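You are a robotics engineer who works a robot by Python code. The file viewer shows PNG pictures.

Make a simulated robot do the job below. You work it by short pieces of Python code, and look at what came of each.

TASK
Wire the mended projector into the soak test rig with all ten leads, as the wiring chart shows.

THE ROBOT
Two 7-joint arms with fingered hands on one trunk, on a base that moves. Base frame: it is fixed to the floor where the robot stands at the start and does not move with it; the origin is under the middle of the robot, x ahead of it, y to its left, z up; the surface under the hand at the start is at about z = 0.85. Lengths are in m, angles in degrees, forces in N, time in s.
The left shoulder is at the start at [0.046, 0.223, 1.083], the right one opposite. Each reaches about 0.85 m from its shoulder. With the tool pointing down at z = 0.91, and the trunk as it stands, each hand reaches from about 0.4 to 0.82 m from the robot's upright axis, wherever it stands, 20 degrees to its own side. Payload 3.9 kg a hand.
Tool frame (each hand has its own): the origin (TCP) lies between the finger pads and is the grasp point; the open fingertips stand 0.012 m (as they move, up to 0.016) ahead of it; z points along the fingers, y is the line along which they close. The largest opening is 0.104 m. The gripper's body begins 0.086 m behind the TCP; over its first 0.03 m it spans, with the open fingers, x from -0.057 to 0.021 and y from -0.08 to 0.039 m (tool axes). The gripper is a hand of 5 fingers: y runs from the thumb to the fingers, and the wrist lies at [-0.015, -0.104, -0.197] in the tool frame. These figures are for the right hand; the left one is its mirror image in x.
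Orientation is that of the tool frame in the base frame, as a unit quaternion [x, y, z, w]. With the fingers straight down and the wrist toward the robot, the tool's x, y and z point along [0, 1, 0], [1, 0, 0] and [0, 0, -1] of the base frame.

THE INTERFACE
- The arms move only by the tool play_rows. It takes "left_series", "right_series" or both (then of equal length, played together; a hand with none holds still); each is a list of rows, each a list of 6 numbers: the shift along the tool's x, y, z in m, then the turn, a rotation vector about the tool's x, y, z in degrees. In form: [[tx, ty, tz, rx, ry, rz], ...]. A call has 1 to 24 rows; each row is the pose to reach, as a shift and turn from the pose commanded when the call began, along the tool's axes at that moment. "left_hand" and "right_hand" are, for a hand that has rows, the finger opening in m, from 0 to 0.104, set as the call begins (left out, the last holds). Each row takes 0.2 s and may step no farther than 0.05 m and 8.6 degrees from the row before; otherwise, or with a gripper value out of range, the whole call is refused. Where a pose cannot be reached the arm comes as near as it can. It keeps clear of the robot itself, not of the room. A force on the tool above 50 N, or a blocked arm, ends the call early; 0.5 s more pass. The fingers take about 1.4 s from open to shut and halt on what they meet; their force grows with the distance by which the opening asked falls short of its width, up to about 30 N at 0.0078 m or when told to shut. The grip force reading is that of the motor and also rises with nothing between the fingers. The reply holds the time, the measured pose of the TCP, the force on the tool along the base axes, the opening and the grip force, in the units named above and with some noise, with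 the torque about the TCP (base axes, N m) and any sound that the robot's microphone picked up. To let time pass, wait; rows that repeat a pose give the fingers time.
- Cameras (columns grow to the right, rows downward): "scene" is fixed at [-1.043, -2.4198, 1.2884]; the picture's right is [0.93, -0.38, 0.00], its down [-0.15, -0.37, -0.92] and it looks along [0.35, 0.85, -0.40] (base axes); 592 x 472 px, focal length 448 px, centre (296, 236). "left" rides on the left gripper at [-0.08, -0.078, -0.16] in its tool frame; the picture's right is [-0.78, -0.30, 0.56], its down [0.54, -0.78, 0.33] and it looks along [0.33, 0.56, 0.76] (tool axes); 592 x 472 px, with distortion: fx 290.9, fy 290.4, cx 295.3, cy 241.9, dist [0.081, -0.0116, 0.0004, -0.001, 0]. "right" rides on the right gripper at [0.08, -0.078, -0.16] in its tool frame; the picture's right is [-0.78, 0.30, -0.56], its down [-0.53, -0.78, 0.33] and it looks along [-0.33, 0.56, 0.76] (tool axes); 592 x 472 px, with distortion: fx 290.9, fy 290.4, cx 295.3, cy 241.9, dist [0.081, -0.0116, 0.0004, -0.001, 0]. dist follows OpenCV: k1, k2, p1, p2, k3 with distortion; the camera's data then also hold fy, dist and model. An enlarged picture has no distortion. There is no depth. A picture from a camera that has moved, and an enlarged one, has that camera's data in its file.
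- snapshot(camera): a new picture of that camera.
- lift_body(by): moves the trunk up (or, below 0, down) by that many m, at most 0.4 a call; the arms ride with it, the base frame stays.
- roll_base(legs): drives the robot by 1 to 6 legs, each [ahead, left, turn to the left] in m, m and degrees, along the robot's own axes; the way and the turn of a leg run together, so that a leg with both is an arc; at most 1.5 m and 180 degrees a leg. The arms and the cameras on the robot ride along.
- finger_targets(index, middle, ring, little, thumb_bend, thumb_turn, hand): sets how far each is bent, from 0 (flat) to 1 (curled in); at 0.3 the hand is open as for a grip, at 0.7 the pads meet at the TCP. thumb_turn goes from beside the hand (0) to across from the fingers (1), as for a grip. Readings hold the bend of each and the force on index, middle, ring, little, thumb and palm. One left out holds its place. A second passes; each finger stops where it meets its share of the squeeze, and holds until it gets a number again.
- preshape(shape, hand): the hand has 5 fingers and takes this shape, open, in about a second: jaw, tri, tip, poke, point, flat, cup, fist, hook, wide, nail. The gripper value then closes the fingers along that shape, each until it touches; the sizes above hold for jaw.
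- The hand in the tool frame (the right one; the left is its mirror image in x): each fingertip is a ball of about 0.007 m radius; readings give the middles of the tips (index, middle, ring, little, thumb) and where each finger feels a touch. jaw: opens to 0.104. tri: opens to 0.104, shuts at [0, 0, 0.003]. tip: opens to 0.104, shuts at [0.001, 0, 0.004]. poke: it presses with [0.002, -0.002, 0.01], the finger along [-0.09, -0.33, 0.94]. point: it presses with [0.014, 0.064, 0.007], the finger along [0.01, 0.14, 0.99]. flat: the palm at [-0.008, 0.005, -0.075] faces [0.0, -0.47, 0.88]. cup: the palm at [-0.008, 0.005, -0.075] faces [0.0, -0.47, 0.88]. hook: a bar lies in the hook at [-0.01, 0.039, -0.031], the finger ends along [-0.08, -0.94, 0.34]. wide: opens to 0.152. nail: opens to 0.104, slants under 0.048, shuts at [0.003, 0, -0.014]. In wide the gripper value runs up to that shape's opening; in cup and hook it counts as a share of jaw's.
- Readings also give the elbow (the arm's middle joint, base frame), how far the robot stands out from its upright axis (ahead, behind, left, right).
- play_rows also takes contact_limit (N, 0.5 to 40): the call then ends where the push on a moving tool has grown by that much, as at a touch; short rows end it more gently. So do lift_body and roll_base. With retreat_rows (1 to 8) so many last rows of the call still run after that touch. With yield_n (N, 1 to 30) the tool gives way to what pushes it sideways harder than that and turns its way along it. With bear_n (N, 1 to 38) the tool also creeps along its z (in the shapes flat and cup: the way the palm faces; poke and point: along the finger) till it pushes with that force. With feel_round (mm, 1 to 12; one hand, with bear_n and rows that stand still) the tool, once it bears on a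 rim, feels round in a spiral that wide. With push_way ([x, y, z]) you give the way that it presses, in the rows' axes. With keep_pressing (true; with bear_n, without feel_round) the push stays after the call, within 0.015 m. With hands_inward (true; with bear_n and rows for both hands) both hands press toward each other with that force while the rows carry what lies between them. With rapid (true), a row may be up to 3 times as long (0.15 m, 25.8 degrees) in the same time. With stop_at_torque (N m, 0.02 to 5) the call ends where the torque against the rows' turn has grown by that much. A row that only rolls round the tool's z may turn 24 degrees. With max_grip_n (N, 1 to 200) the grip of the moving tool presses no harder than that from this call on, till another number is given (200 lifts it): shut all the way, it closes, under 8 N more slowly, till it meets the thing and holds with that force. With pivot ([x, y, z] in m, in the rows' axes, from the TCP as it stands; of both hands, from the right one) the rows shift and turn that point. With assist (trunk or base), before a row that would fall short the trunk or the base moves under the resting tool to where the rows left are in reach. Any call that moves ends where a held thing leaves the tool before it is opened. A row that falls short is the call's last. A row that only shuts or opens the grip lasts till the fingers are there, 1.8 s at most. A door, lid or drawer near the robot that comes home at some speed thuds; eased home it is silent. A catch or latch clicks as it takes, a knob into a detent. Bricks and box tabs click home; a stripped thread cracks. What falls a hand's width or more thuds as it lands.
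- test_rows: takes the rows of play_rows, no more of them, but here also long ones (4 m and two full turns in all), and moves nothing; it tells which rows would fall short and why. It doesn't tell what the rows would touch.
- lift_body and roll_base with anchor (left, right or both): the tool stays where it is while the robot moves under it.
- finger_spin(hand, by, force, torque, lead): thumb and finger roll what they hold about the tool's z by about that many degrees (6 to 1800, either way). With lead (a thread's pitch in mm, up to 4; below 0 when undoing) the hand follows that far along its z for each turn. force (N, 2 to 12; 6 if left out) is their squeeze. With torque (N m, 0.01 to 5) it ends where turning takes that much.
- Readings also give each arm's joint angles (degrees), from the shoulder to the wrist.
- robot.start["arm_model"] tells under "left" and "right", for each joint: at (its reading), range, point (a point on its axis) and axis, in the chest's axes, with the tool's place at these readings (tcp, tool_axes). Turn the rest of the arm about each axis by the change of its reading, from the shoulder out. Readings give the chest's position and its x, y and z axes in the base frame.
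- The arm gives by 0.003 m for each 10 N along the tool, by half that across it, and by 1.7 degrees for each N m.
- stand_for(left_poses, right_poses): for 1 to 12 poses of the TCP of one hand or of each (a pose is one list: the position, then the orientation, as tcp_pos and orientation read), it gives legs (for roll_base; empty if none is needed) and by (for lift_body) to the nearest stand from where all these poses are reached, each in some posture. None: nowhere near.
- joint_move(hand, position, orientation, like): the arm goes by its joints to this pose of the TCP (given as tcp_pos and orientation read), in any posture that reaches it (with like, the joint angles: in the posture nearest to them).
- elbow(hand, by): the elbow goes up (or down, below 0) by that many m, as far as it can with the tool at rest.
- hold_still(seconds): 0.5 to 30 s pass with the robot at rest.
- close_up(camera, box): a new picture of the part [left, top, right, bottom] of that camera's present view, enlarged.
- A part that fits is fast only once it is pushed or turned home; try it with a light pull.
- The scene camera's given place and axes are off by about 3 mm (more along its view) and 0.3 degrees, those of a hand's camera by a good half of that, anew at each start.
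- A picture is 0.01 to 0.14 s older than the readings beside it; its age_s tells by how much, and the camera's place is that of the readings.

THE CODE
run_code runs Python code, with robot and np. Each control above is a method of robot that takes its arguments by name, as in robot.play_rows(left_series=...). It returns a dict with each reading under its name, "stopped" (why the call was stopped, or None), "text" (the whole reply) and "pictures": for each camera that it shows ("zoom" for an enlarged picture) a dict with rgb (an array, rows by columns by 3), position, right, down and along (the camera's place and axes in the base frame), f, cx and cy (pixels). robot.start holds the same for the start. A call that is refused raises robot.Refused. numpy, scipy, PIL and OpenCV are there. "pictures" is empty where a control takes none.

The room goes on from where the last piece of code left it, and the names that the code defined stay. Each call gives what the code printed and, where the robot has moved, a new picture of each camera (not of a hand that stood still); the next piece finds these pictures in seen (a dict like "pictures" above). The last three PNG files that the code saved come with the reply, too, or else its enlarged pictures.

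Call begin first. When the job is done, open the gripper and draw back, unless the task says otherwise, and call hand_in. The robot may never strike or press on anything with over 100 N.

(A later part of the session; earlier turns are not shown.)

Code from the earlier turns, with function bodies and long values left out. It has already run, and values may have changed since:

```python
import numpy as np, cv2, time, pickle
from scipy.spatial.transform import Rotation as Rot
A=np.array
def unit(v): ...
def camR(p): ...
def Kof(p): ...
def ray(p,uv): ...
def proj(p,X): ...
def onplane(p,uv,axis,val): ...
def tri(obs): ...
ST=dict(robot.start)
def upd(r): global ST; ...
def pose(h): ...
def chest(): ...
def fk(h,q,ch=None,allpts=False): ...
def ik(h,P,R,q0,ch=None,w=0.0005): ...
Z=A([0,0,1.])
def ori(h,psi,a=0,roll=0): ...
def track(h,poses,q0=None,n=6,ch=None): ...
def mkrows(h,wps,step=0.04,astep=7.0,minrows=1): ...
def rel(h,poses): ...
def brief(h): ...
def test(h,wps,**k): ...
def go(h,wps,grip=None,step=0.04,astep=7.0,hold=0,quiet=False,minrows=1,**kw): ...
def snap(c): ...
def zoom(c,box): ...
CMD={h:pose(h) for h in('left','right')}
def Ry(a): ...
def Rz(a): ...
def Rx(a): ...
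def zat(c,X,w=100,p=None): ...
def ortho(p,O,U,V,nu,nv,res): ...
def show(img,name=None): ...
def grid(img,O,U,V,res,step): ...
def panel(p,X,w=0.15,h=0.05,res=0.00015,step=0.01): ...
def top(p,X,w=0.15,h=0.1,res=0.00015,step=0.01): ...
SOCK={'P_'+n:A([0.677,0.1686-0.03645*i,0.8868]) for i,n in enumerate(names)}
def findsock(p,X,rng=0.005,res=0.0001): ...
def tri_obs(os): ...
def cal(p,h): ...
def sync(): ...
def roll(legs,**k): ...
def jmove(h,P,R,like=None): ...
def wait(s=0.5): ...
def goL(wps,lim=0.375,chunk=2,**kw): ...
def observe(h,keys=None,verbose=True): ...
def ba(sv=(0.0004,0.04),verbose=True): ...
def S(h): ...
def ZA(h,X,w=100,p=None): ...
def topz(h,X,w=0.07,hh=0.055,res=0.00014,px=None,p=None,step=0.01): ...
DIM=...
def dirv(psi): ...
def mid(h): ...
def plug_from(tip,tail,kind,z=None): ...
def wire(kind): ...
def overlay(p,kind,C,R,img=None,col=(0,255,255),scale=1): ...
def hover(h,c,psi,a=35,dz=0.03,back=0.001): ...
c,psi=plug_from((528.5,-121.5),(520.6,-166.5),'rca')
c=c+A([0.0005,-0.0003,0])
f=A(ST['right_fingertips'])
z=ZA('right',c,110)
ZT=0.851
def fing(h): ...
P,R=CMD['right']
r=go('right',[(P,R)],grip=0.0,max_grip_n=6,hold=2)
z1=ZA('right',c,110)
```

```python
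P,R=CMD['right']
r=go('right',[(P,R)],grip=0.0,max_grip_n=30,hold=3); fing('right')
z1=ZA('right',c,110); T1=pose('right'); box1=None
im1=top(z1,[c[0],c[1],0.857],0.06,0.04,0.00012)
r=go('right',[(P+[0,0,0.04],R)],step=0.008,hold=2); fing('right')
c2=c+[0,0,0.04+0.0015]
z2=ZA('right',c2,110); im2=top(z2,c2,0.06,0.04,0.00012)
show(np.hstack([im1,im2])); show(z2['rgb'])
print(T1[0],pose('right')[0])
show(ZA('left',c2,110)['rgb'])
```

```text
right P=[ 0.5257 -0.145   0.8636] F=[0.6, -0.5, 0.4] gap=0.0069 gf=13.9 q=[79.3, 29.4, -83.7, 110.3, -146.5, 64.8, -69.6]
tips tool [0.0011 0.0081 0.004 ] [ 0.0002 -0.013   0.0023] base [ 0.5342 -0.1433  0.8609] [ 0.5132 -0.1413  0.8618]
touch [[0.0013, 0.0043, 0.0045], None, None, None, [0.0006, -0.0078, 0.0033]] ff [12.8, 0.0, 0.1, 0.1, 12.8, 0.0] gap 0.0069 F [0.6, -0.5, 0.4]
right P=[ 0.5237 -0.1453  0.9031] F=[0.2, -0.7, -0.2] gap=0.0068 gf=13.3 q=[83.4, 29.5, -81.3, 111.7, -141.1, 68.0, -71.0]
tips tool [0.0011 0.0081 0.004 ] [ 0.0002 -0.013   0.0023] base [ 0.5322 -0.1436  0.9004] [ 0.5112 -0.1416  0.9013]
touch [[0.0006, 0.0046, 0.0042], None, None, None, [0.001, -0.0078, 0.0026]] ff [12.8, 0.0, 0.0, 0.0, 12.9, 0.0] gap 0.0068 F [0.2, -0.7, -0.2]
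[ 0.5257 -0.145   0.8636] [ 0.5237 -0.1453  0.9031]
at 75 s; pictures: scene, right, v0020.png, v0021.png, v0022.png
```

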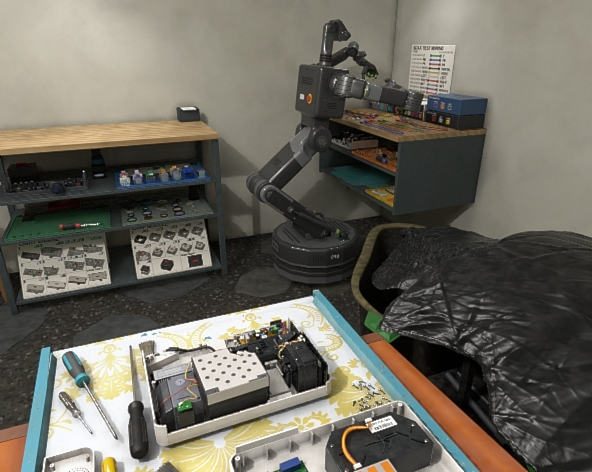

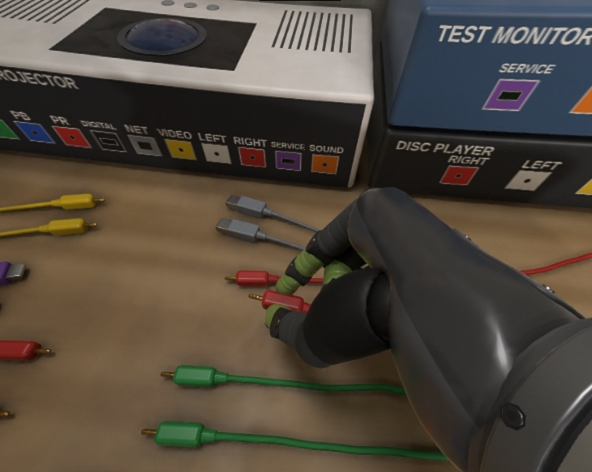

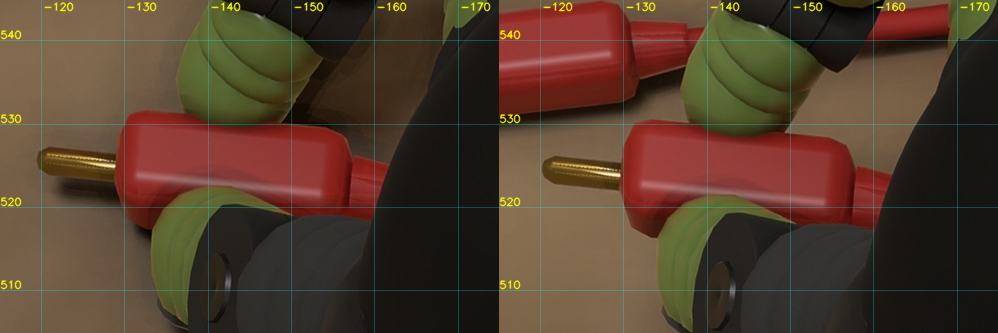

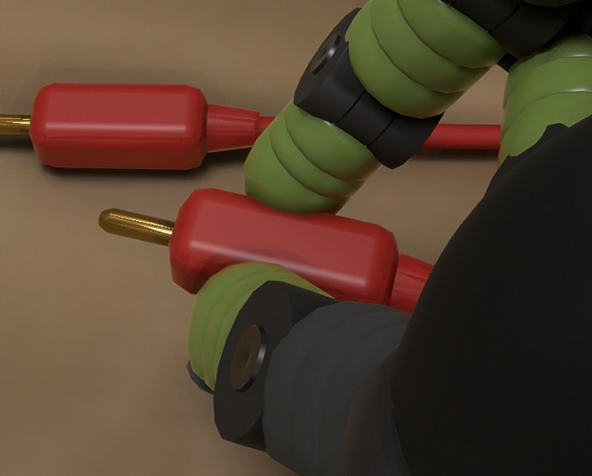

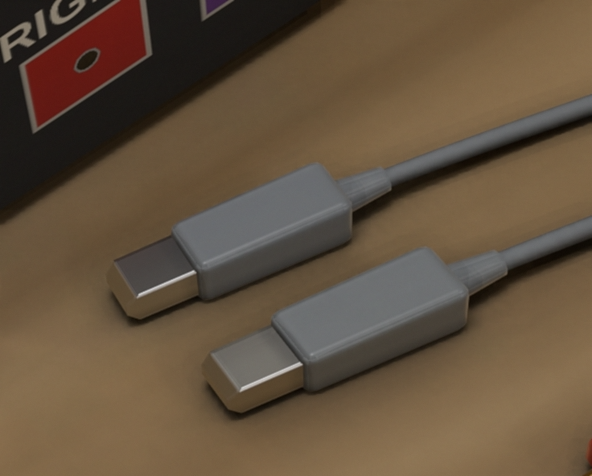

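```python
CAMOFF={'left':A([-0.08,-0.078,-0.16]),'right':A([0.08,-0.078,-0.16])}
def obs_pose(h,campos,target,twist=0):
    u=unit([-0.10 if h=='left' else 0.10,0.335,0.938]); d=unit(A(target)-A(campos))
    def fr(a,b):
        b=unit(b-a*(a@b)); return np.stack([a,b,np.cross(a,b)],1)
    R=Rot.from_rotvec(d*np.radians(twist)).as_matrix()@fr(d,-Z)@fr(u,A([0,1.,0])).T
    return A(campos)-R@CAMOFF[h],R
# plug pose in the tool frame from the picture at the grasp
cw,pw=plug_from((525.8,-119.5),(523.2,-160),'rca'); 
HOLD={'kind':'rca','c':T1[1].T@(cw-T1[0]),'R':T1[1].T@Rz(pw)}; print(HOLD,pw)
def tcp_for(tip,Rp=np.eye(3)):
    D=DIM[HOLD['kind']]; R=Rp@HOLD['R'].T
    return A(tip)-Rp[:,0]*(D['L']/2+D['nl'])-R@HOLD['c'],R
s=SOCK['D_RIGHT']
wp=[tcp_for(s+[-0.08,0.03,0.03],Rz(30)),tcp_for(s+[-0.025,0,0])]
print(test('right',wp)); go('right',wp,step=0.03,astep=6)
for tw in(0,-25,25):
    P,R=obs_pose('left',[0.50,0.08,1.03],s+[-0.03,0,0],tw); print(tw,P,R.round(2),track('left',[(P,R)]),test('left',[(P,R)]))
```

```text
{'kind': 'rca', 'c': array([-0.0023, -0.0017,  0.0064]), 'R': array([[ 0.8155, -0.0914,  0.5715],
       [-0.1104, -0.9939, -0.0014],
       [ 0.5682, -0.0619, -0.8206]])} 86.32679304982722
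every row is in reach
right fingertips at the last pose, as now bent (base frame): [[0.635, -0.301, 0.886], [0.593, -0.287, 0.931], [0.576, -0.283, 0.927], [0.563, -0.28, 0.925], [0.635, -0.28, 0.887]]
right P=[ 0.6324 -0.2929  0.8883] F=[-0.7, -0.9, -0.4] gap=0.0068 gf=13.5 q=[97.8, 9.7, -100.7, 74.4, -127.2, 107.1, -9.9]
0 [ 0.4679 -0.0953  0.9505] [[-0.96 -0.    0.28]
 [-0.28  0.01 -0.96]
 [ 0.   -1.   -0.01]] [(array([ 70.,  60., -63., 118., 100., -50., 154.]), np.float64(0.0), array([0.2075, 0.3205, 1.0153]))] every row is in reach
left fingertips at the last pose, as now bent (base frame): [[0.465, -0.079, 0.931], [0.445, -0.051, 0.957], [0.427, -0.048, 0.96], [0.415, -0.044, 0.961], [0.465, -0.079, 0.976]]
-25 [ 0.4728 -0.1092  0.9908] [[-0.83 -0.36  0.42]
 [-0.39 -0.17 -0.91]
 [ 0.4  -0.92  0.  ]] [(array([ 86.,  59., -77., 115., 118., -47., 171.]), np.float64(0.0), array([0.2265, 0.317 , 1.0606]))] every row is in reach
left fingertips at the last pose, as now bent (base frame): [[0.46, -0.097, 0.972], [0.446, -0.067, 1.0], [0.43, -0.066, 1.009], [0.418, -0.063, 1.014], [0.475, -0.089, 1.013]]
25 [ 0.4802 -0.0758  0.9142] [[-0.91  0.38  0.15]
 [-0.11  0.13 -0.99]
 [-0.39 -0.92 -0.08]] [(array([ 65.,  61., -64., 116.,  90., -44., 132.]), np.float64(0.0), array([0.1928, 0.326 , 1.0055]))] every row is in reach
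left fingertips at the last pose, as now bent (base frame): [[0.487, -0.057, 0.898], [0.462, -0.029, 0.92], [0.446, -0.023, 0.917], [0.434, -0.018, 0.914], [0.47, -0.062, 0.94]]
at 78 s; pictures: scene, right
```

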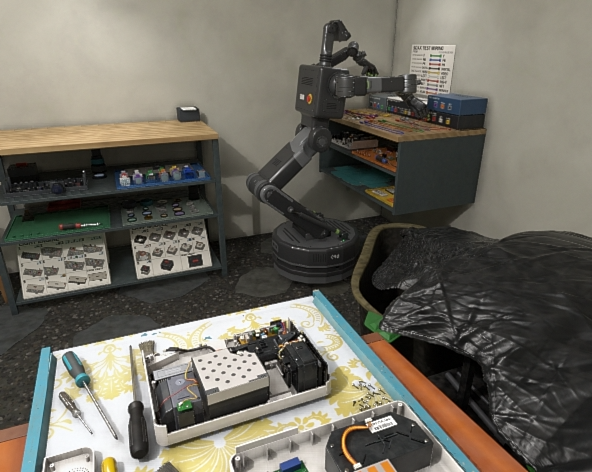

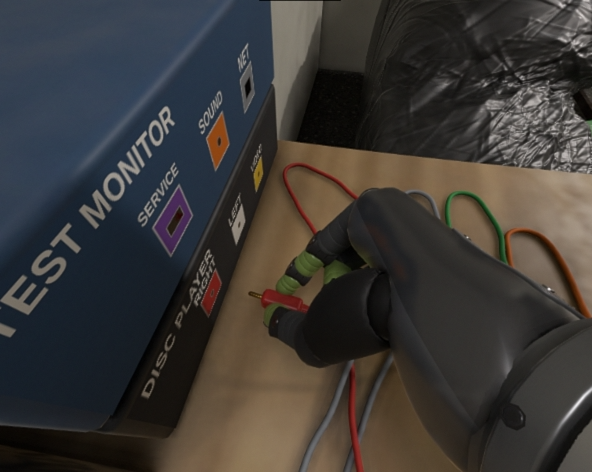

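```python
P,R=obs_pose('left',[0.60,0.09,1.02],s+[-0.03,0,0],0); print(P,track('left',[(P,R)]),test('left',[(P,R)]))
goL([(P,R)],chunk=4); wait()
def held(h):
    P,R=pose(h); return P+R@HOLD['c'],R@HOLD['R']
C,Rp=held('right'); print(C,Rp)
zr=ZA('right',C+[0.02,0,0],120); zl=ZA('left',C+[0.02,0,0],99)
show(np.hstack([overlay(zr,'rca',C,Rp)[:470],overlay(zl,'rca',C,Rp)[:470]]))
```

```text
[ 0.5252 -0.0724  0.9418] [(array([ 71.,  49., -60.,  91., 116., -68., 123.]), np.float64(0.0), array([0.2506, 0.2843, 1.001 ]))] every row is in reach
left fingertips at the last pose, as now bent (base frame): [[0.526, -0.056, 0.922], [0.514, -0.024, 0.948], [0.497, -0.016, 0.951], [0.486, -0.01, 0.952], [0.526, -0.055, 0.967]]
left P=[ 0.5241 -0.0705  0.9437] F=[-0.3, -0.9, -0.8] gap=0.0299 gf=0.1 q=[69.8, 50.0, -58.8, 91.9, 116.3, -68.0, 122.7] [0.2458, 0.2831, 1.0006]
[ 0.6343 -0.2912  0.8817] [[ 1.      0.0015  0.0003]
 [-0.0015  1.     -0.0023]
 [-0.0003  0.0023  1.    ]]
at 86 s; pictures: scene, left, v0023.png
```

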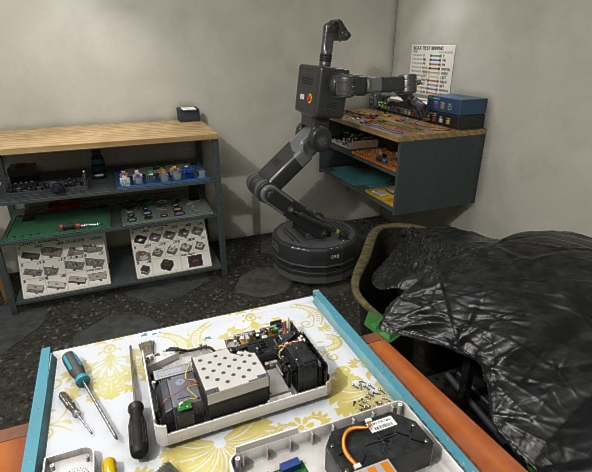

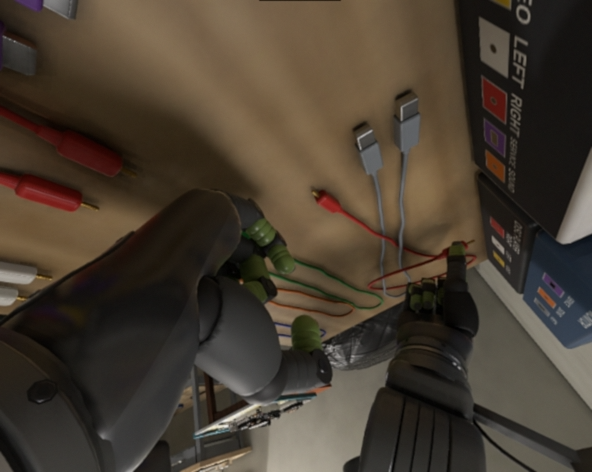

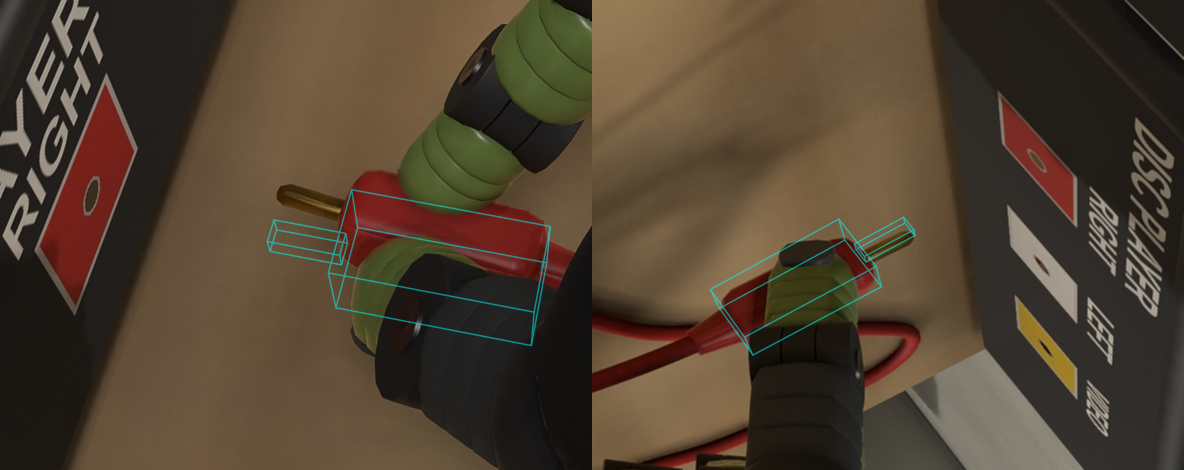

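```python
from scipy.optimize import minimize
from scipy.ndimage import map_coordinates
def fib(n):
    i=np.arange(n)+.5; ph=np.arccos(1-2*i/n); th=np.pi*(1+5**.5)*i
    return np.c_[np.cos(ph),np.sin(ph)*np.cos(th),np.sin(ph)*np.sin(th)]
def ring(x,r,n=12): a=np.arange(n)*2*np.pi/n; return np.c_[np.full(n,x),r*np.cos(a),r*np.sin(a)]
def rect(x,w,h): return A([[x,a*w/2,b*h/2] for a in(-1,1) for b in(-1,1)])
def parts(kind,D=None):
    D=D or DIM[kind]; r=D.get('r',0.003 if kind in('rca','jack') else 0.0012); L=D['L']
    S_=np.vstack([fib(40),np.eye(3),-np.eye(3)]); hs=A([L,D['W'],D['H']])/2-r
    body=np.vstack([S_[(S_*A([a,b,c_])>=-1e-9).all(1)]*r+hs*A([a,b,c_]) for a in(-1,1) for b in(-1,1) for c_ in(-1,1)])
    xt=L/2+D['nl']
    if kind in('rca','jack'):
        q=D['nw']/2; nose=np.vstack([ring(L/2,q),ring(xt-q,q),ring(xt-q*.3,q*.71),[[xt,0,0]]])
    else:
        tl,ts=D.get('tl',0.0018),D.get('ts',0.0009)
        nose=np.vstack([rect(L/2,D['nw'],D['nh']),rect(xt-tl,D['nw'],D['nh']),rect(xt,D['nw']-2*ts,D['nh']-2*ts)])
    boot=np.vstack([ring(-L/2,0.0037),ring(-L/2-0.008,0.0028)])
    return [body,nose,boot]
def pin(p,X):
    Xc=(X-p['position'])@p['_R']; return Xc[:,:2]/Xc[:,2:]*p['f']+A([p['cx'],p['cy']])
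def prep(p):
    if '_R' not in p:
        p['_R']=camR(p); lab=cv2.cvtColor(p['rgb'].astype('f4')/255,cv2.COLOR_RGB2Lab)
        p['_lab']={s:cv2.GaussianBlur(lab,(0,0),s) for s in(0.8,2.0)}
    return p
def outline(p,pts,sp=3.0):
    uv=pin(p,pts).astype('f4'); idx=cv2.convexHull(uv,returnPoints=False)[:,0]
    H=uv[idx].astype(float); Pp=pts[idx]; E=np.roll(H,-1,0)-H; l=np.linalg.norm(E,axis=1)+1e-9; cs=np.r_[0,np.cumsum(l)]
    t=np.arange(0.5*sp,cs[-1],sp); k=np.searchsorted(cs,t)-1; a=((t-cs[k])/l[k])[:,None]
    N=np.c_[E[:,1],-E[:,0]]/l[:,None]
    if (N[0]@(H[0]-H.mean(0)))<0: N=-N
    return H[k]+a*E[k],N[k],Pp[k]*(1-a)+np.roll(Pp,-1,0)[k]*a,(H,N)
def inside(HN,uv,m=0): H,N=HN; return (uv@N.T-(H*N).sum(1)).max(1)<m
def occl_caps(h):
    P,R=pose(h); f=A(ST[h+'_fingertips']); caps=[]
    nail=ST[h+'_shape']=='nail'
    for tip,dv in((f[4],A([0,-0.016,-0.012]) if nail else A([0,-0.002,-0.02])),(f[0],A([0,0.016,-0.012]) if nail else A([0,0.006,-0.019]))):
        for s_ in np.linspace(0,1,4): caps.append((P+R@(tip+dv*s_),0.0078+0.002*s_))
        for s_ in np.linspace(0.2,1,4): caps.append((P+R@(tip+dv+A([0,np.sign(dv[1])*0.008,-0.035])*s_),0.011))
    return A([c_[0] for c_ in caps]),A([c_[1] for c_ in caps])
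def occluded(p,X,caps):
    if caps is None: return np.zeros(len(X),bool)
    Cc,rr=caps; o=p['position']; d=X-o; L=np.linalg.norm(d,axis=1); d=d/L[:,None]
    t=d@(Cc-o).T; d2=((Cc-o)**2).sum(1)[None]-t*t
    return ((d2<rr**2)&(t-np.sqrt(np.maximum(rr**2-d2,0))<L[:,None]-0.002)).any(1)
def sils(p,PT,C,R,caps,sp=3.0):
    o=[outline(p,C+pt@R.T,sp) for pt in PT]; out=[]
    vx=(p['position']-C)@R[:,0]
    for i,(uv,N,X,HN) in enumerate(o):
        ok=~occluded(p,X,caps); xl=(X-C)@R[:,0]
        if i==0:
            for j in(1,2):
                if (j==1 and vx>0.013) or (j==2 and vx<-0.013): ok&=~inside(o[j][3],uv,1)
        elif (i==1 and vx<=0.013) or (i==2 and vx>=-0.013): ok&=~inside(o[0][3],uv,1)
        if i==1: ok&=xl>PT[1][:,0].min()+0.0003
        if i==2: ok&=(xl>PT[2][:,0].min()+0.0003)&(xl<PT[2][:,0].max()-0.0003)
        out.append((uv[ok],N[ok],X[ok]))
    return out
def samp(img,uv): return cv2.remap(img,uv[:,0:1].astype('f4'),uv[:,1:2].astype('f4'),cv2.INTER_LINEAR,borderMode=cv2.BORDER_REPLICATE)[:,0]
def escore(ps,PT,C,R,caps,sg,col=None):
    tot=0
    for p in ps:
        img=p['_lab'][sg]; mmpx=np.linalg.norm(C-p['position'])/p['f']*1000; sp=0.6/mmpx
        for i,(uv,N,X) in enumerate(sils(p,PT,C,R,caps,sp)):
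            if len(uv)==0: continue
            a,b=samp(img,uv-N*sg*1.1),samp(img,uv+N*sg*1.1)
            e=np.linalg.norm(a-b,axis=1); e=e/(e+8)
            if col is not None and i!=1:
                ci=samp(img,uv-N*0.5/mmpx); co=samp(img,uv+N*0.5/mmpx)
                mi=colm(ci,col); e=e*(0.3+0.7*mi)+0.3*(mi-colm(co,col))
            tot+=(2.0 if i==1 else 1)*(e-0.25).sum()
    return tot
HUE=dict(red=34,green=142,blue=292,yellow=88,orange=55,purple=314)
def colm(lab,col):
    ch=np.hypot(lab[:,1],lab[:,2])
    if col in HUE:
        dh=(np.degrees(np.arctan2(lab[:,2],lab[:,1]))-HUE[col]+180)%360-180
        cm={'yellow':30,'orange':30}.get(col,15)
        return np.exp(-(dh/16)**2)*np.clip((ch-cm*.6)/(cm*.6),0,1)
    if col=='black': return np.clip((11-ch)/5,0,1)*np.clip((38-lab[:,0])/10,0,1)
    if col=='grey': return np.clip((11-ch)/5,0,1)*np.clip((lab[:,0]-12)/10,0,1)
    if col=='white': return np.clip((14-ch)/5,0,1)*np.clip((lab[:,0]-25)/10,0,1)
def fitplug(ps,kind,C0,R0,caps=None,col=None,sig=(1.5,2,2,6,8,8),n=250,free=None,seed=0,pw=1.0):
    ps=[prep(p) for p in ps]; PT=parts(kind); sig=A(sig,float); rng=np.random.default_rng(seed)
    def un(x):
        x=x*sig; return C0+R0@x[:3]/1000,R0@Rot.from_rotvec(np.radians(x[3:])).as_matrix()
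    f=lambda x,sg:-escore(ps,PT,*un(x),caps,sg,col)+pw*0.5*(x@x)
    mu=np.zeros(6); cov=np.eye(6)
    for it in range(11):
        sg=2.0 if it<7 else 0.8; m=n if it<3 else n//2
        X=rng.multivariate_normal(mu,cov,m); X[0]=mu
        if it: X[1]=bx
        v=A([f(x,sg) for x in X]); o=np.argsort(v)[:max(8,m//10)]; bx=X[o[0]]
        w=np.log(len(o)+.5)-np.log(np.arange(1,len(o)+1)); w/=w.sum()
        d=X[o]-mu; mu=w@X[o]; d2=X[o]-mu
        cov=0.25*cov+0.75*(0.3*(d.T*w)@d+0.7*(d2.T*w)@d2)+np.eye(6)*1e-5
    s_=minimize(f,bx,args=(0.8,),method='Nelder-Mead',options=dict(initial_simplex=np.vstack([bx,bx+np.eye(6)*0.1]),maxfev=300))
    return (*un(s_.x),-s_.fun)
def drawfit(p,kind,C,R,caps=None,extra=(),ctr=None,w=0.075,hh=0.05,res=0.00015):
    prep(p); ctr=C+R[:,0]*0.012 if ctr is None else ctr
    d=unit(ctr-p['position']); U=unit(R[:,0]-d*(d@R[:,0])); V=np.cross(d,U)
    if V@(-R[:,2])<0: U,V=-U,-V
    nu,nv=int(w/res),int(hh/res); im=ortho(p,ctr,U,V,nu,nv,res)
    im=(255*(im/255.)**0.75).astype('u1')
    def to(X):
        X=np.atleast_2d(X); o=p['position']; Y=o+(X-o)*(((ctr-o)@d)/((X-o)@d))[:,None]-ctr
        return np.c_[Y@U/res+nu/2-.5,Y@V/res+nv/2-.5]
    mmpx=np.linalg.norm(C-p['position'])/p['f']*1000
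    for uv,N,X in sils(p,parts(kind),C,R,caps,0.8/mmpx):
        for q in to(X) if len(X) else []: cv2.circle(im,(int(q[0]*16),int(q[1]*16)),8,(0,255,255),-1,cv2.LINE_AA,4)
    for X in extra:
        q=to(A(X))[0]; cv2.drawMarker(im,(int(round(q[0])),int(round(q[1]))),(255,0,255),cv2.MARKER_CROSS,9,1)
    return im
def ypr(R): return (Rot.from_matrix(R).as_euler('ZYX',degrees=True)*[1,-1,1]).round(1)
t0=time.time(); caps=occl_caps('right')
Cf,Rf,sc=fitplug([zr,zl],'rca',C,Rp,caps,'red'); print(Cf,ypr(Rf),sc,time.time()-t0)
Cf1,Rf1,sc=fitplug([zr,zl],'rca',C,Rp,caps,'red',seed=1); print(Cf1,ypr(Rf1),sc)
show(np.hstack([drawfit(p,'rca',Cf,Rf,caps,[s],ctr=Cf+[0.018,0,0],w=0.085,res=0.00015) for p in(zr,zl)]))
fing('right'); print(findsock(zr,s),findsock(zl,s))
```

```text
[ 0.6347 -0.2955  0.8812] [-5.3  0.1 13.9] 94.83084734370888 5.272815227508545
[ 0.6347 -0.2953  0.8812] [-5.8 -0.1 12.4] 93.49533747797858
tips tool [0.0017 0.0069 0.0044] [ 0.0007 -0.0107  0.0019] base [ 0.6354 -0.3     0.8856] [ 0.6351 -0.2822  0.8872]
touch [[0.0009, 0.0059, 0.0033], None, None, None, [0.0012, -0.0056, 0.0034]] ff [11.9, 0.0, 0.0, 0.1, 12.0, 0.0] gap 0.0056 F [0.1, 0.1, -0.6]
(array([ 0.6832, -0.2913,  0.8836]), 0.9020180702209473) (array([ 0.6832, -0.2931,  0.8815]), 0.9232662916183472)
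at 86 s; pictures: v0024.png
```

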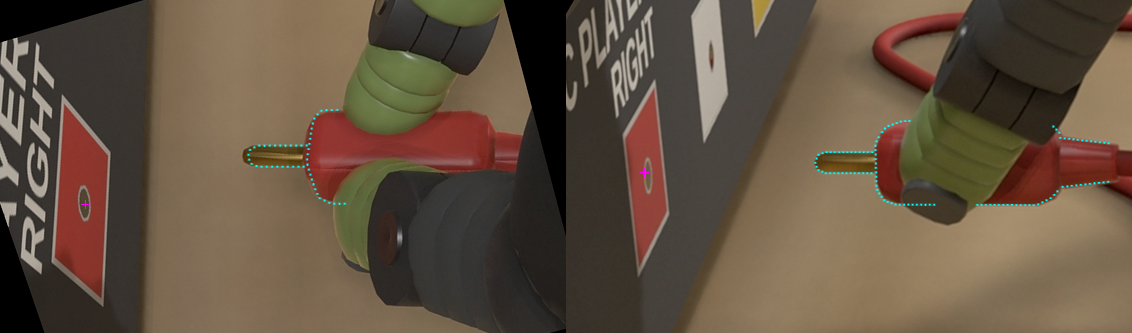

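```python
def refcam(z,s,verbose=True):
    o=findsock(z,s)
    if o is None or o[1]<0.6:
        if verbose: print('socket not found',o)
        return z
    d=unit(o[0]-z['position']); e=s-o[0]; e-=d*(d@e); z=dict(z); z['position']=z['position']+e
    if verbose: print('cam shift mm',(e*1000).round(2),round(o[1],2))
    return z
def other(h): return 'left' if h=='right' else 'right'
def tipof(C,R): D=DIM[HOLD['kind']]; return C+R[:,0]*(D['L']/2+D['nl'])
def measure(h,key,sig=(1.5,2,2,6,8,8),n=200,disp=True,ref=True,cams=None):
    s=SOCK[key] if isinstance(key,str) else key; C,Rp=held(h); ctr=(C+s)/2 if np.linalg.norm(C-s)<0.06 else C
    ps=[]
    for c_ in cams or (h,other(h)):
        p=S(c_); d=np.linalg.norm(ctr-p['position']); z=ZA(c_,ctr,max(99,0.085/d*291*(1+((proj(p,ctr)[0]-295)/291)**2)**.5),p)
        ps.append(refcam(z,s) if ref else z)
    caps=occl_caps(h)
    Cf,Rf,sc=fitplug(ps,HOLD['kind'],C,Rp,caps,HOLD['col'],sig=sig,n=n)
    P,R=pose(h); HOLD['c']=R.T@(Cf-P); HOLD['R']=R.T@Rf
    print('tip-sock mm',((tipof(Cf,Rf)-s)*1000).round(2),'ypr',ypr(Rf),'score',round(sc,1),'moved',((Cf-C)*1000).round(1),'gap',ST[h+'_finger_gap'])
    HOLD['ps']=ps
    if disp: show(np.hstack([drawfit(p,HOLD['kind'],Cf,Rf,caps,[s],ctr=Cf+Rf[:,0]*0.012,w=0.075) for p in ps]))
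    return Cf,Rf
def servo(h,P,R,tol=0.00025,n=3,**kw):
    Pm,Rm=pose(h); Pc,Rc=CMD[h]
    far=np.linalg.norm(P-Pm)>0.02
    r=go(h,[(P,R) if far else (Pc+(P-Pm),R@Rm.T@Rc)],quiet=True,hold=1,**kw)
    if r['stopped']: print('STOPPED',r['stopped']); return r
    for i in range(n):
        Pm,Rm=pose(h); Pc,Rc=CMD[h]; e=P-Pm; ea=np.degrees(Rot.from_matrix(R@Rm.T).magnitude())
        if np.abs(e[1:]).max()<tol and abs(e[0])<3*tol and ea<0.4: break
        r=go(h,[(Pc+e,R@Rm.T@Rc)],quiet=True,hold=1)
    print('servo err mm',((pose(h)[0]-P)*1000).round(2),'F',ST[h+'_force']); return r
def align(h,key,gap,keeproll=False,off=(0,0),roll=0):
    Rp=Rx(ypr(held(h)[1])[2]) if keeproll else Rx(roll)
    return servo(h,*tcp_for(SOCK[key]+[-gap,off[0],off[1]],Rp),step=0.01,astep=4)
HOLD['col']='red'; P,R=pose('right'); HOLD['c']=R.T@(Cf-P); HOLD['R']=R.T@Rf
measure('right','D_RIGHT',disp=False)
align('right','D_RIGHT',0.005,keeproll=True); wait()
measure('right','D_RIGHT',sig=(1,1,1,3,3,5)); fing('right')
```

```text
cam shift mm [-0.33  0.12 -0.17] 0.9
cam shift mm [ 0.36 -0.1   0.5 ] 0.92
tip-sock mm [-24.81  -5.66  -0.73] ypr [-4.8  0.3 15.3] score 112.5 moved [0.2 0.3 0.6] gap 0.0056
servo err mm [-0.26 -0.96 -0.66] F [-0.2, -0.3, 0.0]
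cam shift mm [-1.04 -1.4   0.26] 0.79
cam shift mm [ 0.3  -0.12  0.53] 0.91
tip-sock mm [-2.21 -5.93  1.71] ypr [-14.2   1.6  14.5] score 85.8 moved [3.8 0.9 1.6] gap 0.0054
tips tool [0.0012 0.0054 0.0041] [ 0.0053 -0.0111  0.001 ] base [ 0.6547 -0.2958  0.8859] [ 0.6569 -0.2794  0.8909]
touch [[0.0031, 0.006, 0.0042], None, None, None, [0.0046, -0.0065, 0.0027]] ff [11.8, 0.0, 0.0, 0.1, 11.7, 0.1] gap 0.0054 F [0.7, -0.4, 0.1]
at 91 s; pictures: scene, right, left, v0025.png
```

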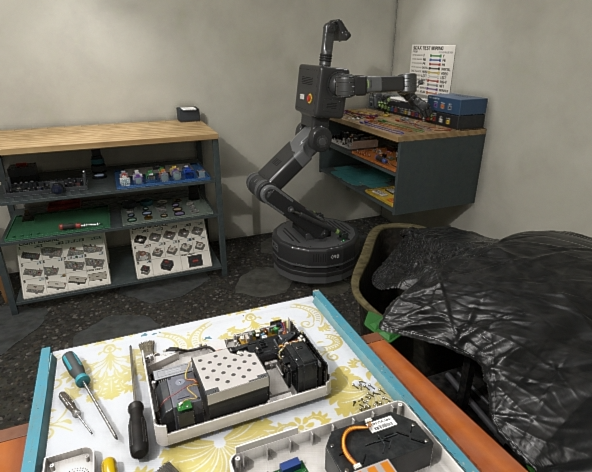

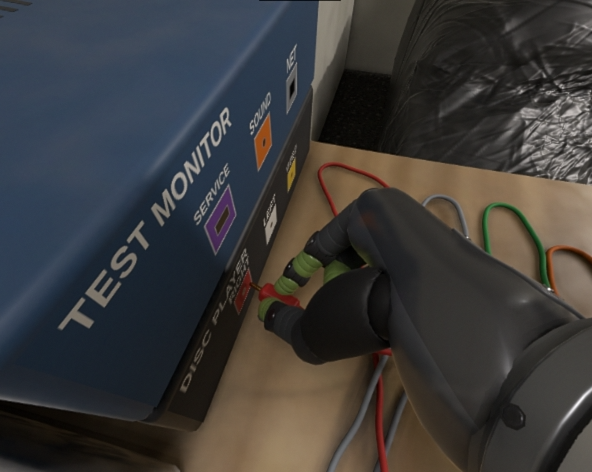

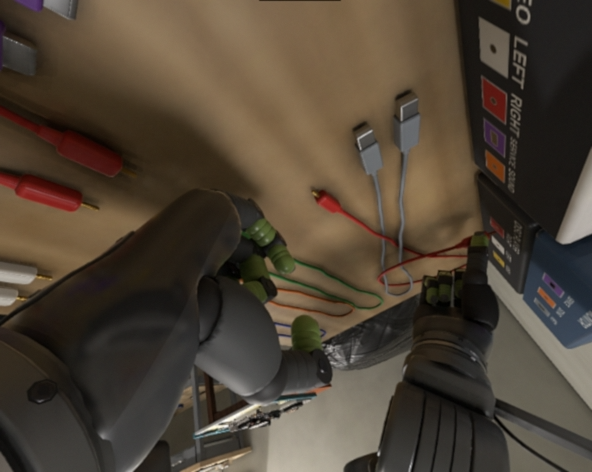

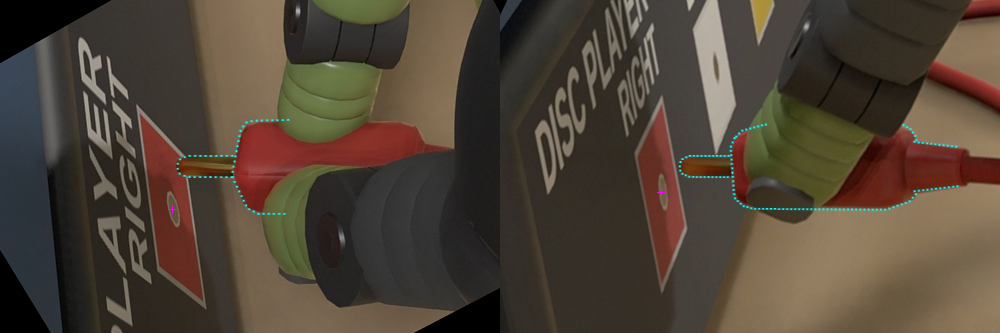

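```python
P,R=CMD['right']
go('right',[(P+[-0.006,0,0],R)],grip=0.0,max_grip_n=16,hold=2); fing('right')
measure('right','D_RIGHT',sig=(1.5,1.5,1.5,5,5,5),disp=False)
align('right','D_RIGHT',0.006,keeproll=True); wait()
measure('right','D_RIGHT',sig=(1,1,1,3,3,5)); fing('right')
```

```text
right P=[ 0.6474 -0.2901  0.8891] F=[-0.1, -0.2, -0.5] gap=0.0059 gf=7.5 q=[98.0, 10.1, -101.5, 73.4, -128.5, 102.7, -14.0]
tips tool [0.0007 0.0074 0.0047] [ 0.0028 -0.0121  0.003 ] base [ 0.6504 -0.2976  0.8856] [ 0.6518 -0.2781  0.8883]
touch [[0.0018, 0.0068, 0.0034], None, None, None, [0.0027, -0.0061, 0.0036]] ff [6.8, 0.1, 0.0, 0.1, 6.8, 0.0] gap 0.0059 F [-0.1, -0.2, -0.5]
cam shift mm [-0.91 -2.57  0.75] 0.9
cam shift mm [ 0.3  -0.11  0.49] 0.91
tip-sock mm [-10.24  -2.71   0.15] ypr [-5.3  0.6 17.4] score 98.2 moved [-4.5 -0.6 -1.7] gap 0.0059
servo err mm [ 1.06  0.18 -0.13] F [0.7, 0.2, -0.4]
cam shift mm [ 0.7  -0.19  0.31] 0.89
cam shift mm [ 0.31 -0.11  0.51] 0.91
tip-sock mm [-6.05  2.51 -0.92] ypr [ 3.1 -0.1 24.1] score 101.5 moved [-1.1  1.1 -0.8] gap 0.0071
tips tool [0.001  0.0059 0.0046] [ 0.0001 -0.0131  0.0011] base [ 0.6562 -0.2953  0.8858] [ 0.6525 -0.2765  0.8884]
touch [[0.0007, 0.0053, 0.0032], None, None, None, [0.0012, -0.0077, 0.0035]] ff [6.1, 0.0, 0.0, 0.0, 6.2, 0.0] gap 0.0071 F [0.8, 0.6, 0.6]
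at 96 s; pictures: scene, right, v0026.png
```

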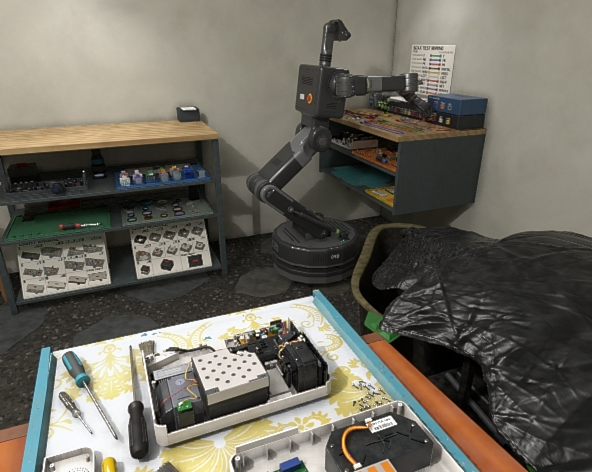

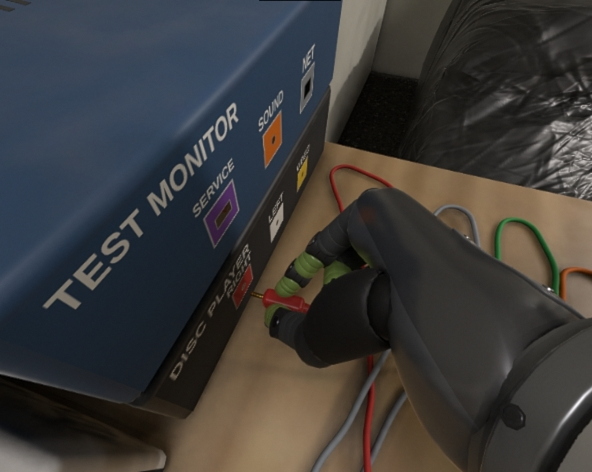

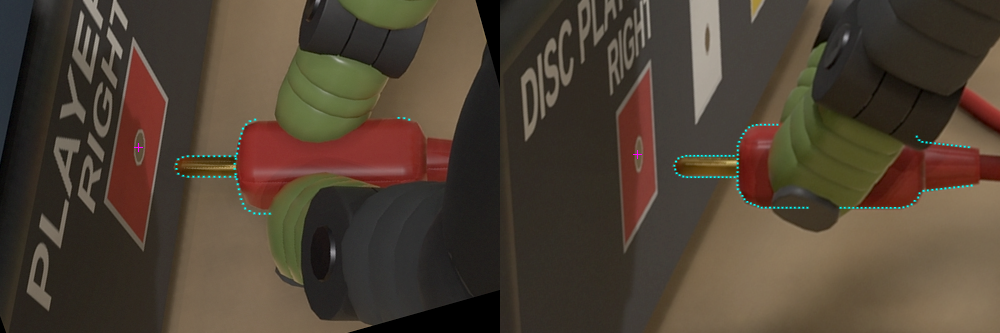

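```python
def shift(h,d,**kw):
    P,R=CMD[h]; return go(h,[(P+A(d,float),R)],**kw)
def tiperr(h,key): return (tipof(*held(h))-SOCK[key])
P,R=pose('right'); e=tiperr('right','D_RIGHT')
servo('right',P+[0.002,-e[1],-e[2]],R); wait()
measure('right','D_RIGHT',sig=(1,1,1,3,3,5)); fing('right')
e=tiperr('right','D_RIGHT')
if np.abs(e[1:]).max()<0.0012:
    r=shift('right',[0.014,-e[1],-e[2]],step=0.002,contact_limit=3.0); fing('right'); print(tiperr('right','D_RIGHT')*1000); print(r['text'].split('\n')[-2:])
    measure('right','D_RIGHT',sig=(2,1,1,4,4,5),ref=False)
```

```text
servo err mm [-0.5  -0.09 -0.22] F [-0.2, -0.5, -0.2]
cam shift mm [ 0.07 -1.39  0.56] 0.78
cam shift mm [ 0.3  -0.11  0.49] 0.74
tip-sock mm [-1.53 -0.75  0.33] ypr [ 2.4  0.3 22.4] score 104.3 moved [ 3.  -0.5  0.5] gap 0.0059
tips tool [0.0007 0.0076 0.004 ] [ 0.0019 -0.0118  0.0025] base [ 0.6572 -0.2995  0.8867] [ 0.6563 -0.2801  0.8888]
touch [[0.0012, 0.0058, 0.0047], None, None, None, [0.001, -0.0054, 0.0027]] ff [5.5, 0.0, 0.0, 0.0, 5.6, 0.0] gap 0.0059 F [-0.5, -0.5, -0.6]
!! stopped: stopped in row 5 (right hand): the force on the tool changed by as much as was asked; the commanded pose now lies on the row's line, as far along as the tool got err 0.0096 0.4
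right P=[ 0.6597 -0.2907  0.8887] F=[-0.1, -0.7, 0.0] gap=0.0055 gf=11.1 q=[98.6, 11.5, -102.0, 73.4, -129.4, 98.2, -18.9]
tips tool [0.0011 0.0049 0.0039] [ 0.0024 -0.0099  0.0022] base [ 0.6631 -0.2954  0.886 ] [ 0.6624 -0.2806  0.8883]
touch [[0.0027, 0.0039, 0.0034], None, None, None, [0.0027, -0.0077, 0.0021]] ff [9.9, 0.0, 0.0, 0.0, 8.8, 0.0] gap 0.0055 F [-0.1, -0.7, 0.0]
[ 4.1594  0.648  -0.7249]
['chest axes: [[0.9932, 0.0014, -0.1163], [-0.0015, 1.0, -0.001], [0.1163, 0.0012, 0.9932]]', "stopped in row 5 (right hand): the force on the tool changed by as much as was asked; the commanded pose now lies on the row's line, as far along as the tool got"]
tip-sock mm [2.16 1.62 0.04] ypr [ 1.6 -0.3 17.4] score 80.8 moved [-2.   1.3  1. ] gap 0.0055
at 100 s; pictures: scene, right, left, v0027.png, v0028.png
```

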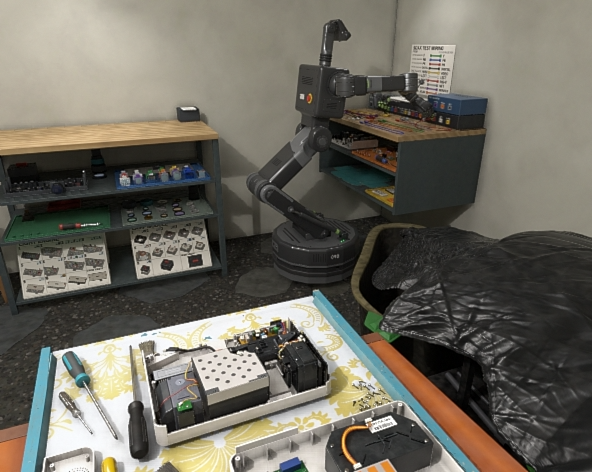

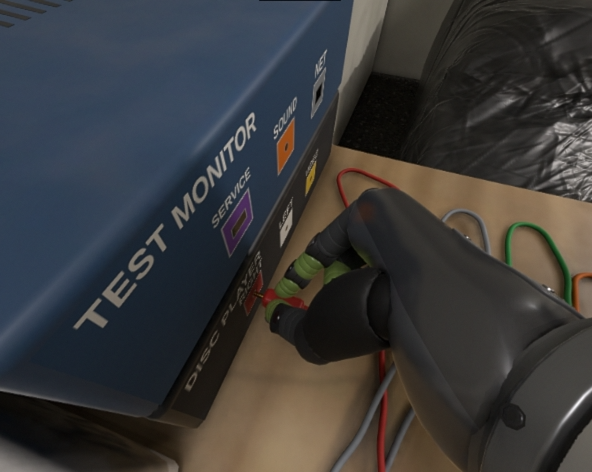

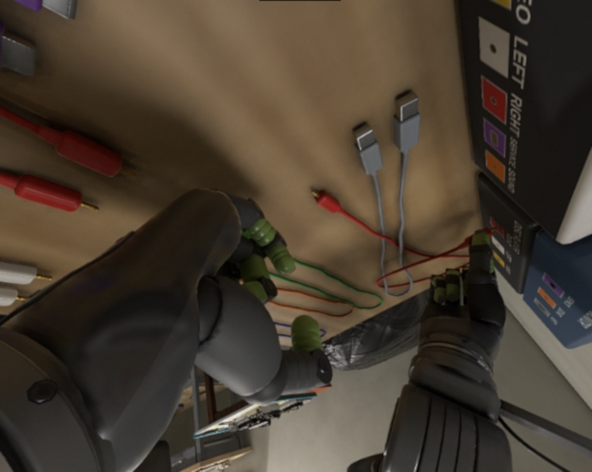

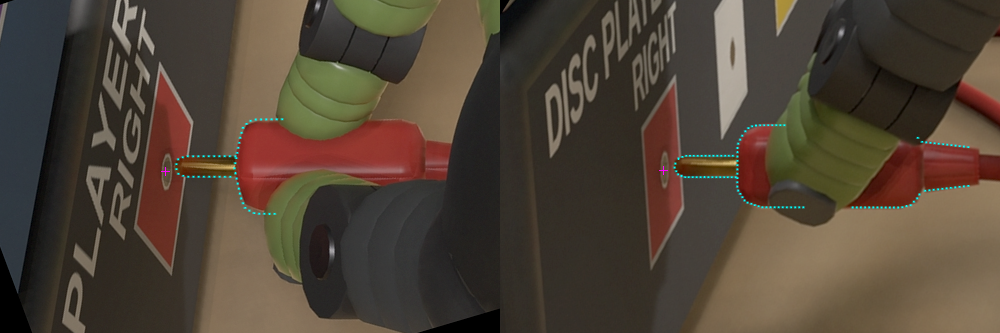

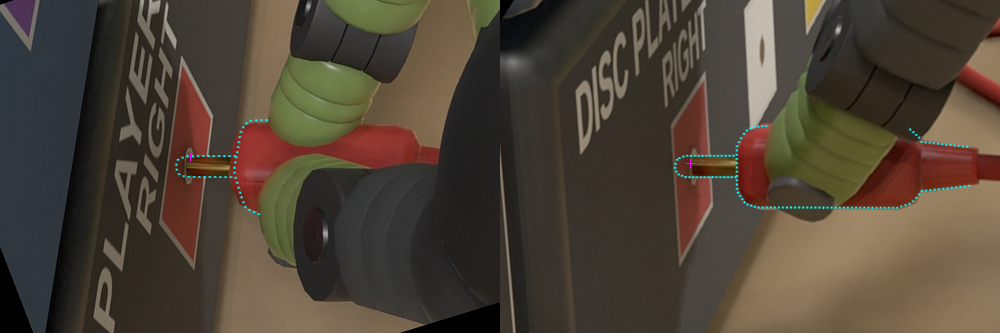

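```python
for i in range(5):
    r=shift('right',[0.002,0,0],step=0.002,hold=1,quiet=True); print(pose('right')[0],ST['right_force'],ST['right_finger_gap'],ST['right_finger forces'],[l for l in r['text'].split('\n') if 'sound' in l or 'click' in l],r['stopped'])
    if abs(ST['right_force'][0])>14: break
fing('right')
measure('right','D_RIGHT',sig=(3,1,1,4,4,5),ref=False)
```

```text
[ 0.6611 -0.2926  0.8909] [-4.1, -3.3, 0.8] 0.0032 [12.4, 0.1, 0.1, 0.0, 10.0, 0.1] [] None
[ 0.6637 -0.2926  0.8907] [-5.6, -1.0, 0.5] 0.0029 [15.4, 0.0, 0.0, 0.0, 14.5, 0.0] [] None
[ 0.6629 -0.2925  0.8922] [-7.2, -2.8, 2.0] 0.0029 [15.8, 0.0, 0.0, 0.0, 14.4, 0.0] [] None
[ 0.6649 -0.2927  0.8905] [-10.4, -2.7, 1.4] 0.0032 [16.1, 0.1, 0.0, 0.1, 14.6, 0.0] [] None
[ 0.6663 -0.2925  0.8911] [-14.8, -2.5, 2.6] 0.003 [16.1, 0.0, 0.0, 0.0, 14.7, 0.1] [] None
tips tool [0.0009 0.0059 0.0039] [ 0.0003 -0.0092  0.0014] base [ 0.6695 -0.2982  0.8883] [ 0.6668 -0.2833  0.8901]
touch [[0.0005, 0.0044, 0.0046], None, None, None, [0.0005, -0.0071, 0.0023]] ff [16.1, 0.0, 0.0, 0.0, 14.7, 0.1] gap 0.003 F [-14.8, -2.5, 2.6]
tip-sock mm [ 4.8   0.03 -2.32] ypr [-0.6 -4.9 16.4] score 45.1 moved [-3.8  1.1 -2.9] gap 0.003
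at 105 s; pictures: scene, right, left, v0029.png
```

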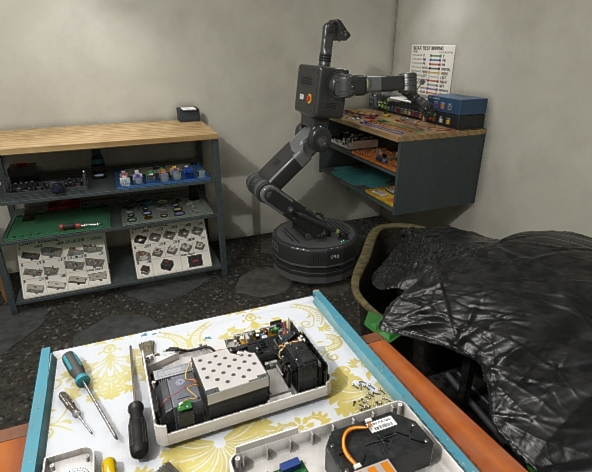

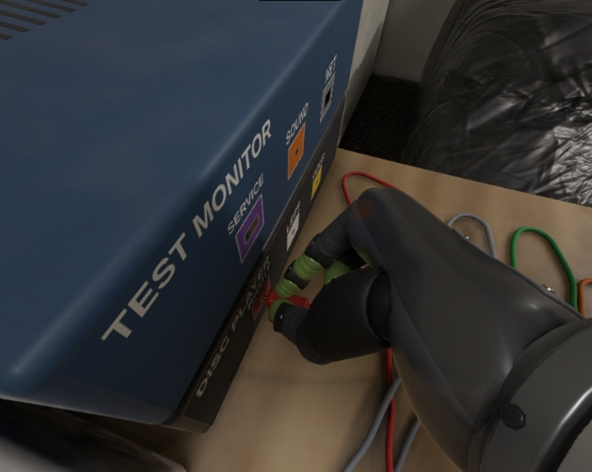

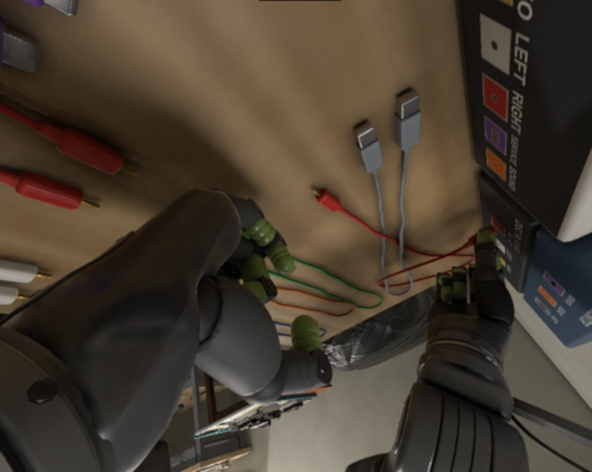

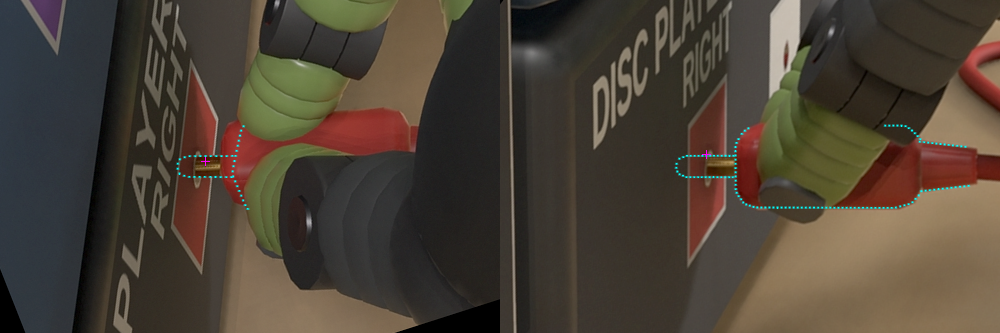

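```python
def ev(r): return [l for l in r['text'].split('\n') if ':' not in l or 'sound' in l or 'click' in l]
for d in([0,-0.001,0.0015],[0,-0.001,0.001],[0.001,0,0]):
    r=shift('right',d,step=0.002,hold=2,quiet=True); print(pose('right')[0],ST['right_force'],ST['right_finger_gap'],ST['right_finger forces'],ev(r),r['stopped'])
fing('right')
measure('right','D_RIGHT',sig=(3,1,1,4,4,5),ref=False)
```

```text
[ 0.6666 -0.2916  0.8913] [-9.3, -1.0, -0.4] 0.0023 [14.3, 0.0, 0.0, 0.1, 13.5, 0.0] [] None
[ 0.6666 -0.292   0.8917] [-7.3, -0.4, -1.0] 0.0023 [13.7, 0.1, 0.0, 0.1, 13.9, 0.0] [] None
[ 0.6683 -0.2929  0.8921] [-9.1, 0.7, -1.0] 0.0023 [13.4, 0.0, 0.0, 0.0, 14.5, 0.1] [] None
tips tool [0.0006 0.0047 0.0041] [ 0.0005 -0.01    0.0015] base [ 0.6713 -0.2974  0.889 ] [ 0.6689 -0.2828  0.8912]
touch [[0.0021, 0.005, 0.0035], None, None, None, [0.0007, -0.0067, 0.0019]] ff [13.4, 0.0, 0.0, 0.0, 14.5, 0.1] gap 0.0023 F [-9.1, 0.7, -1.0]
tip-sock mm [ 7.74  1.32 -1.79] ypr [ 1.4 -7.3 17.1] score 27.0 moved [1.1 0.9 0.5] gap 0.0023
at 107 s; pictures: scene, left, v0030.png
```

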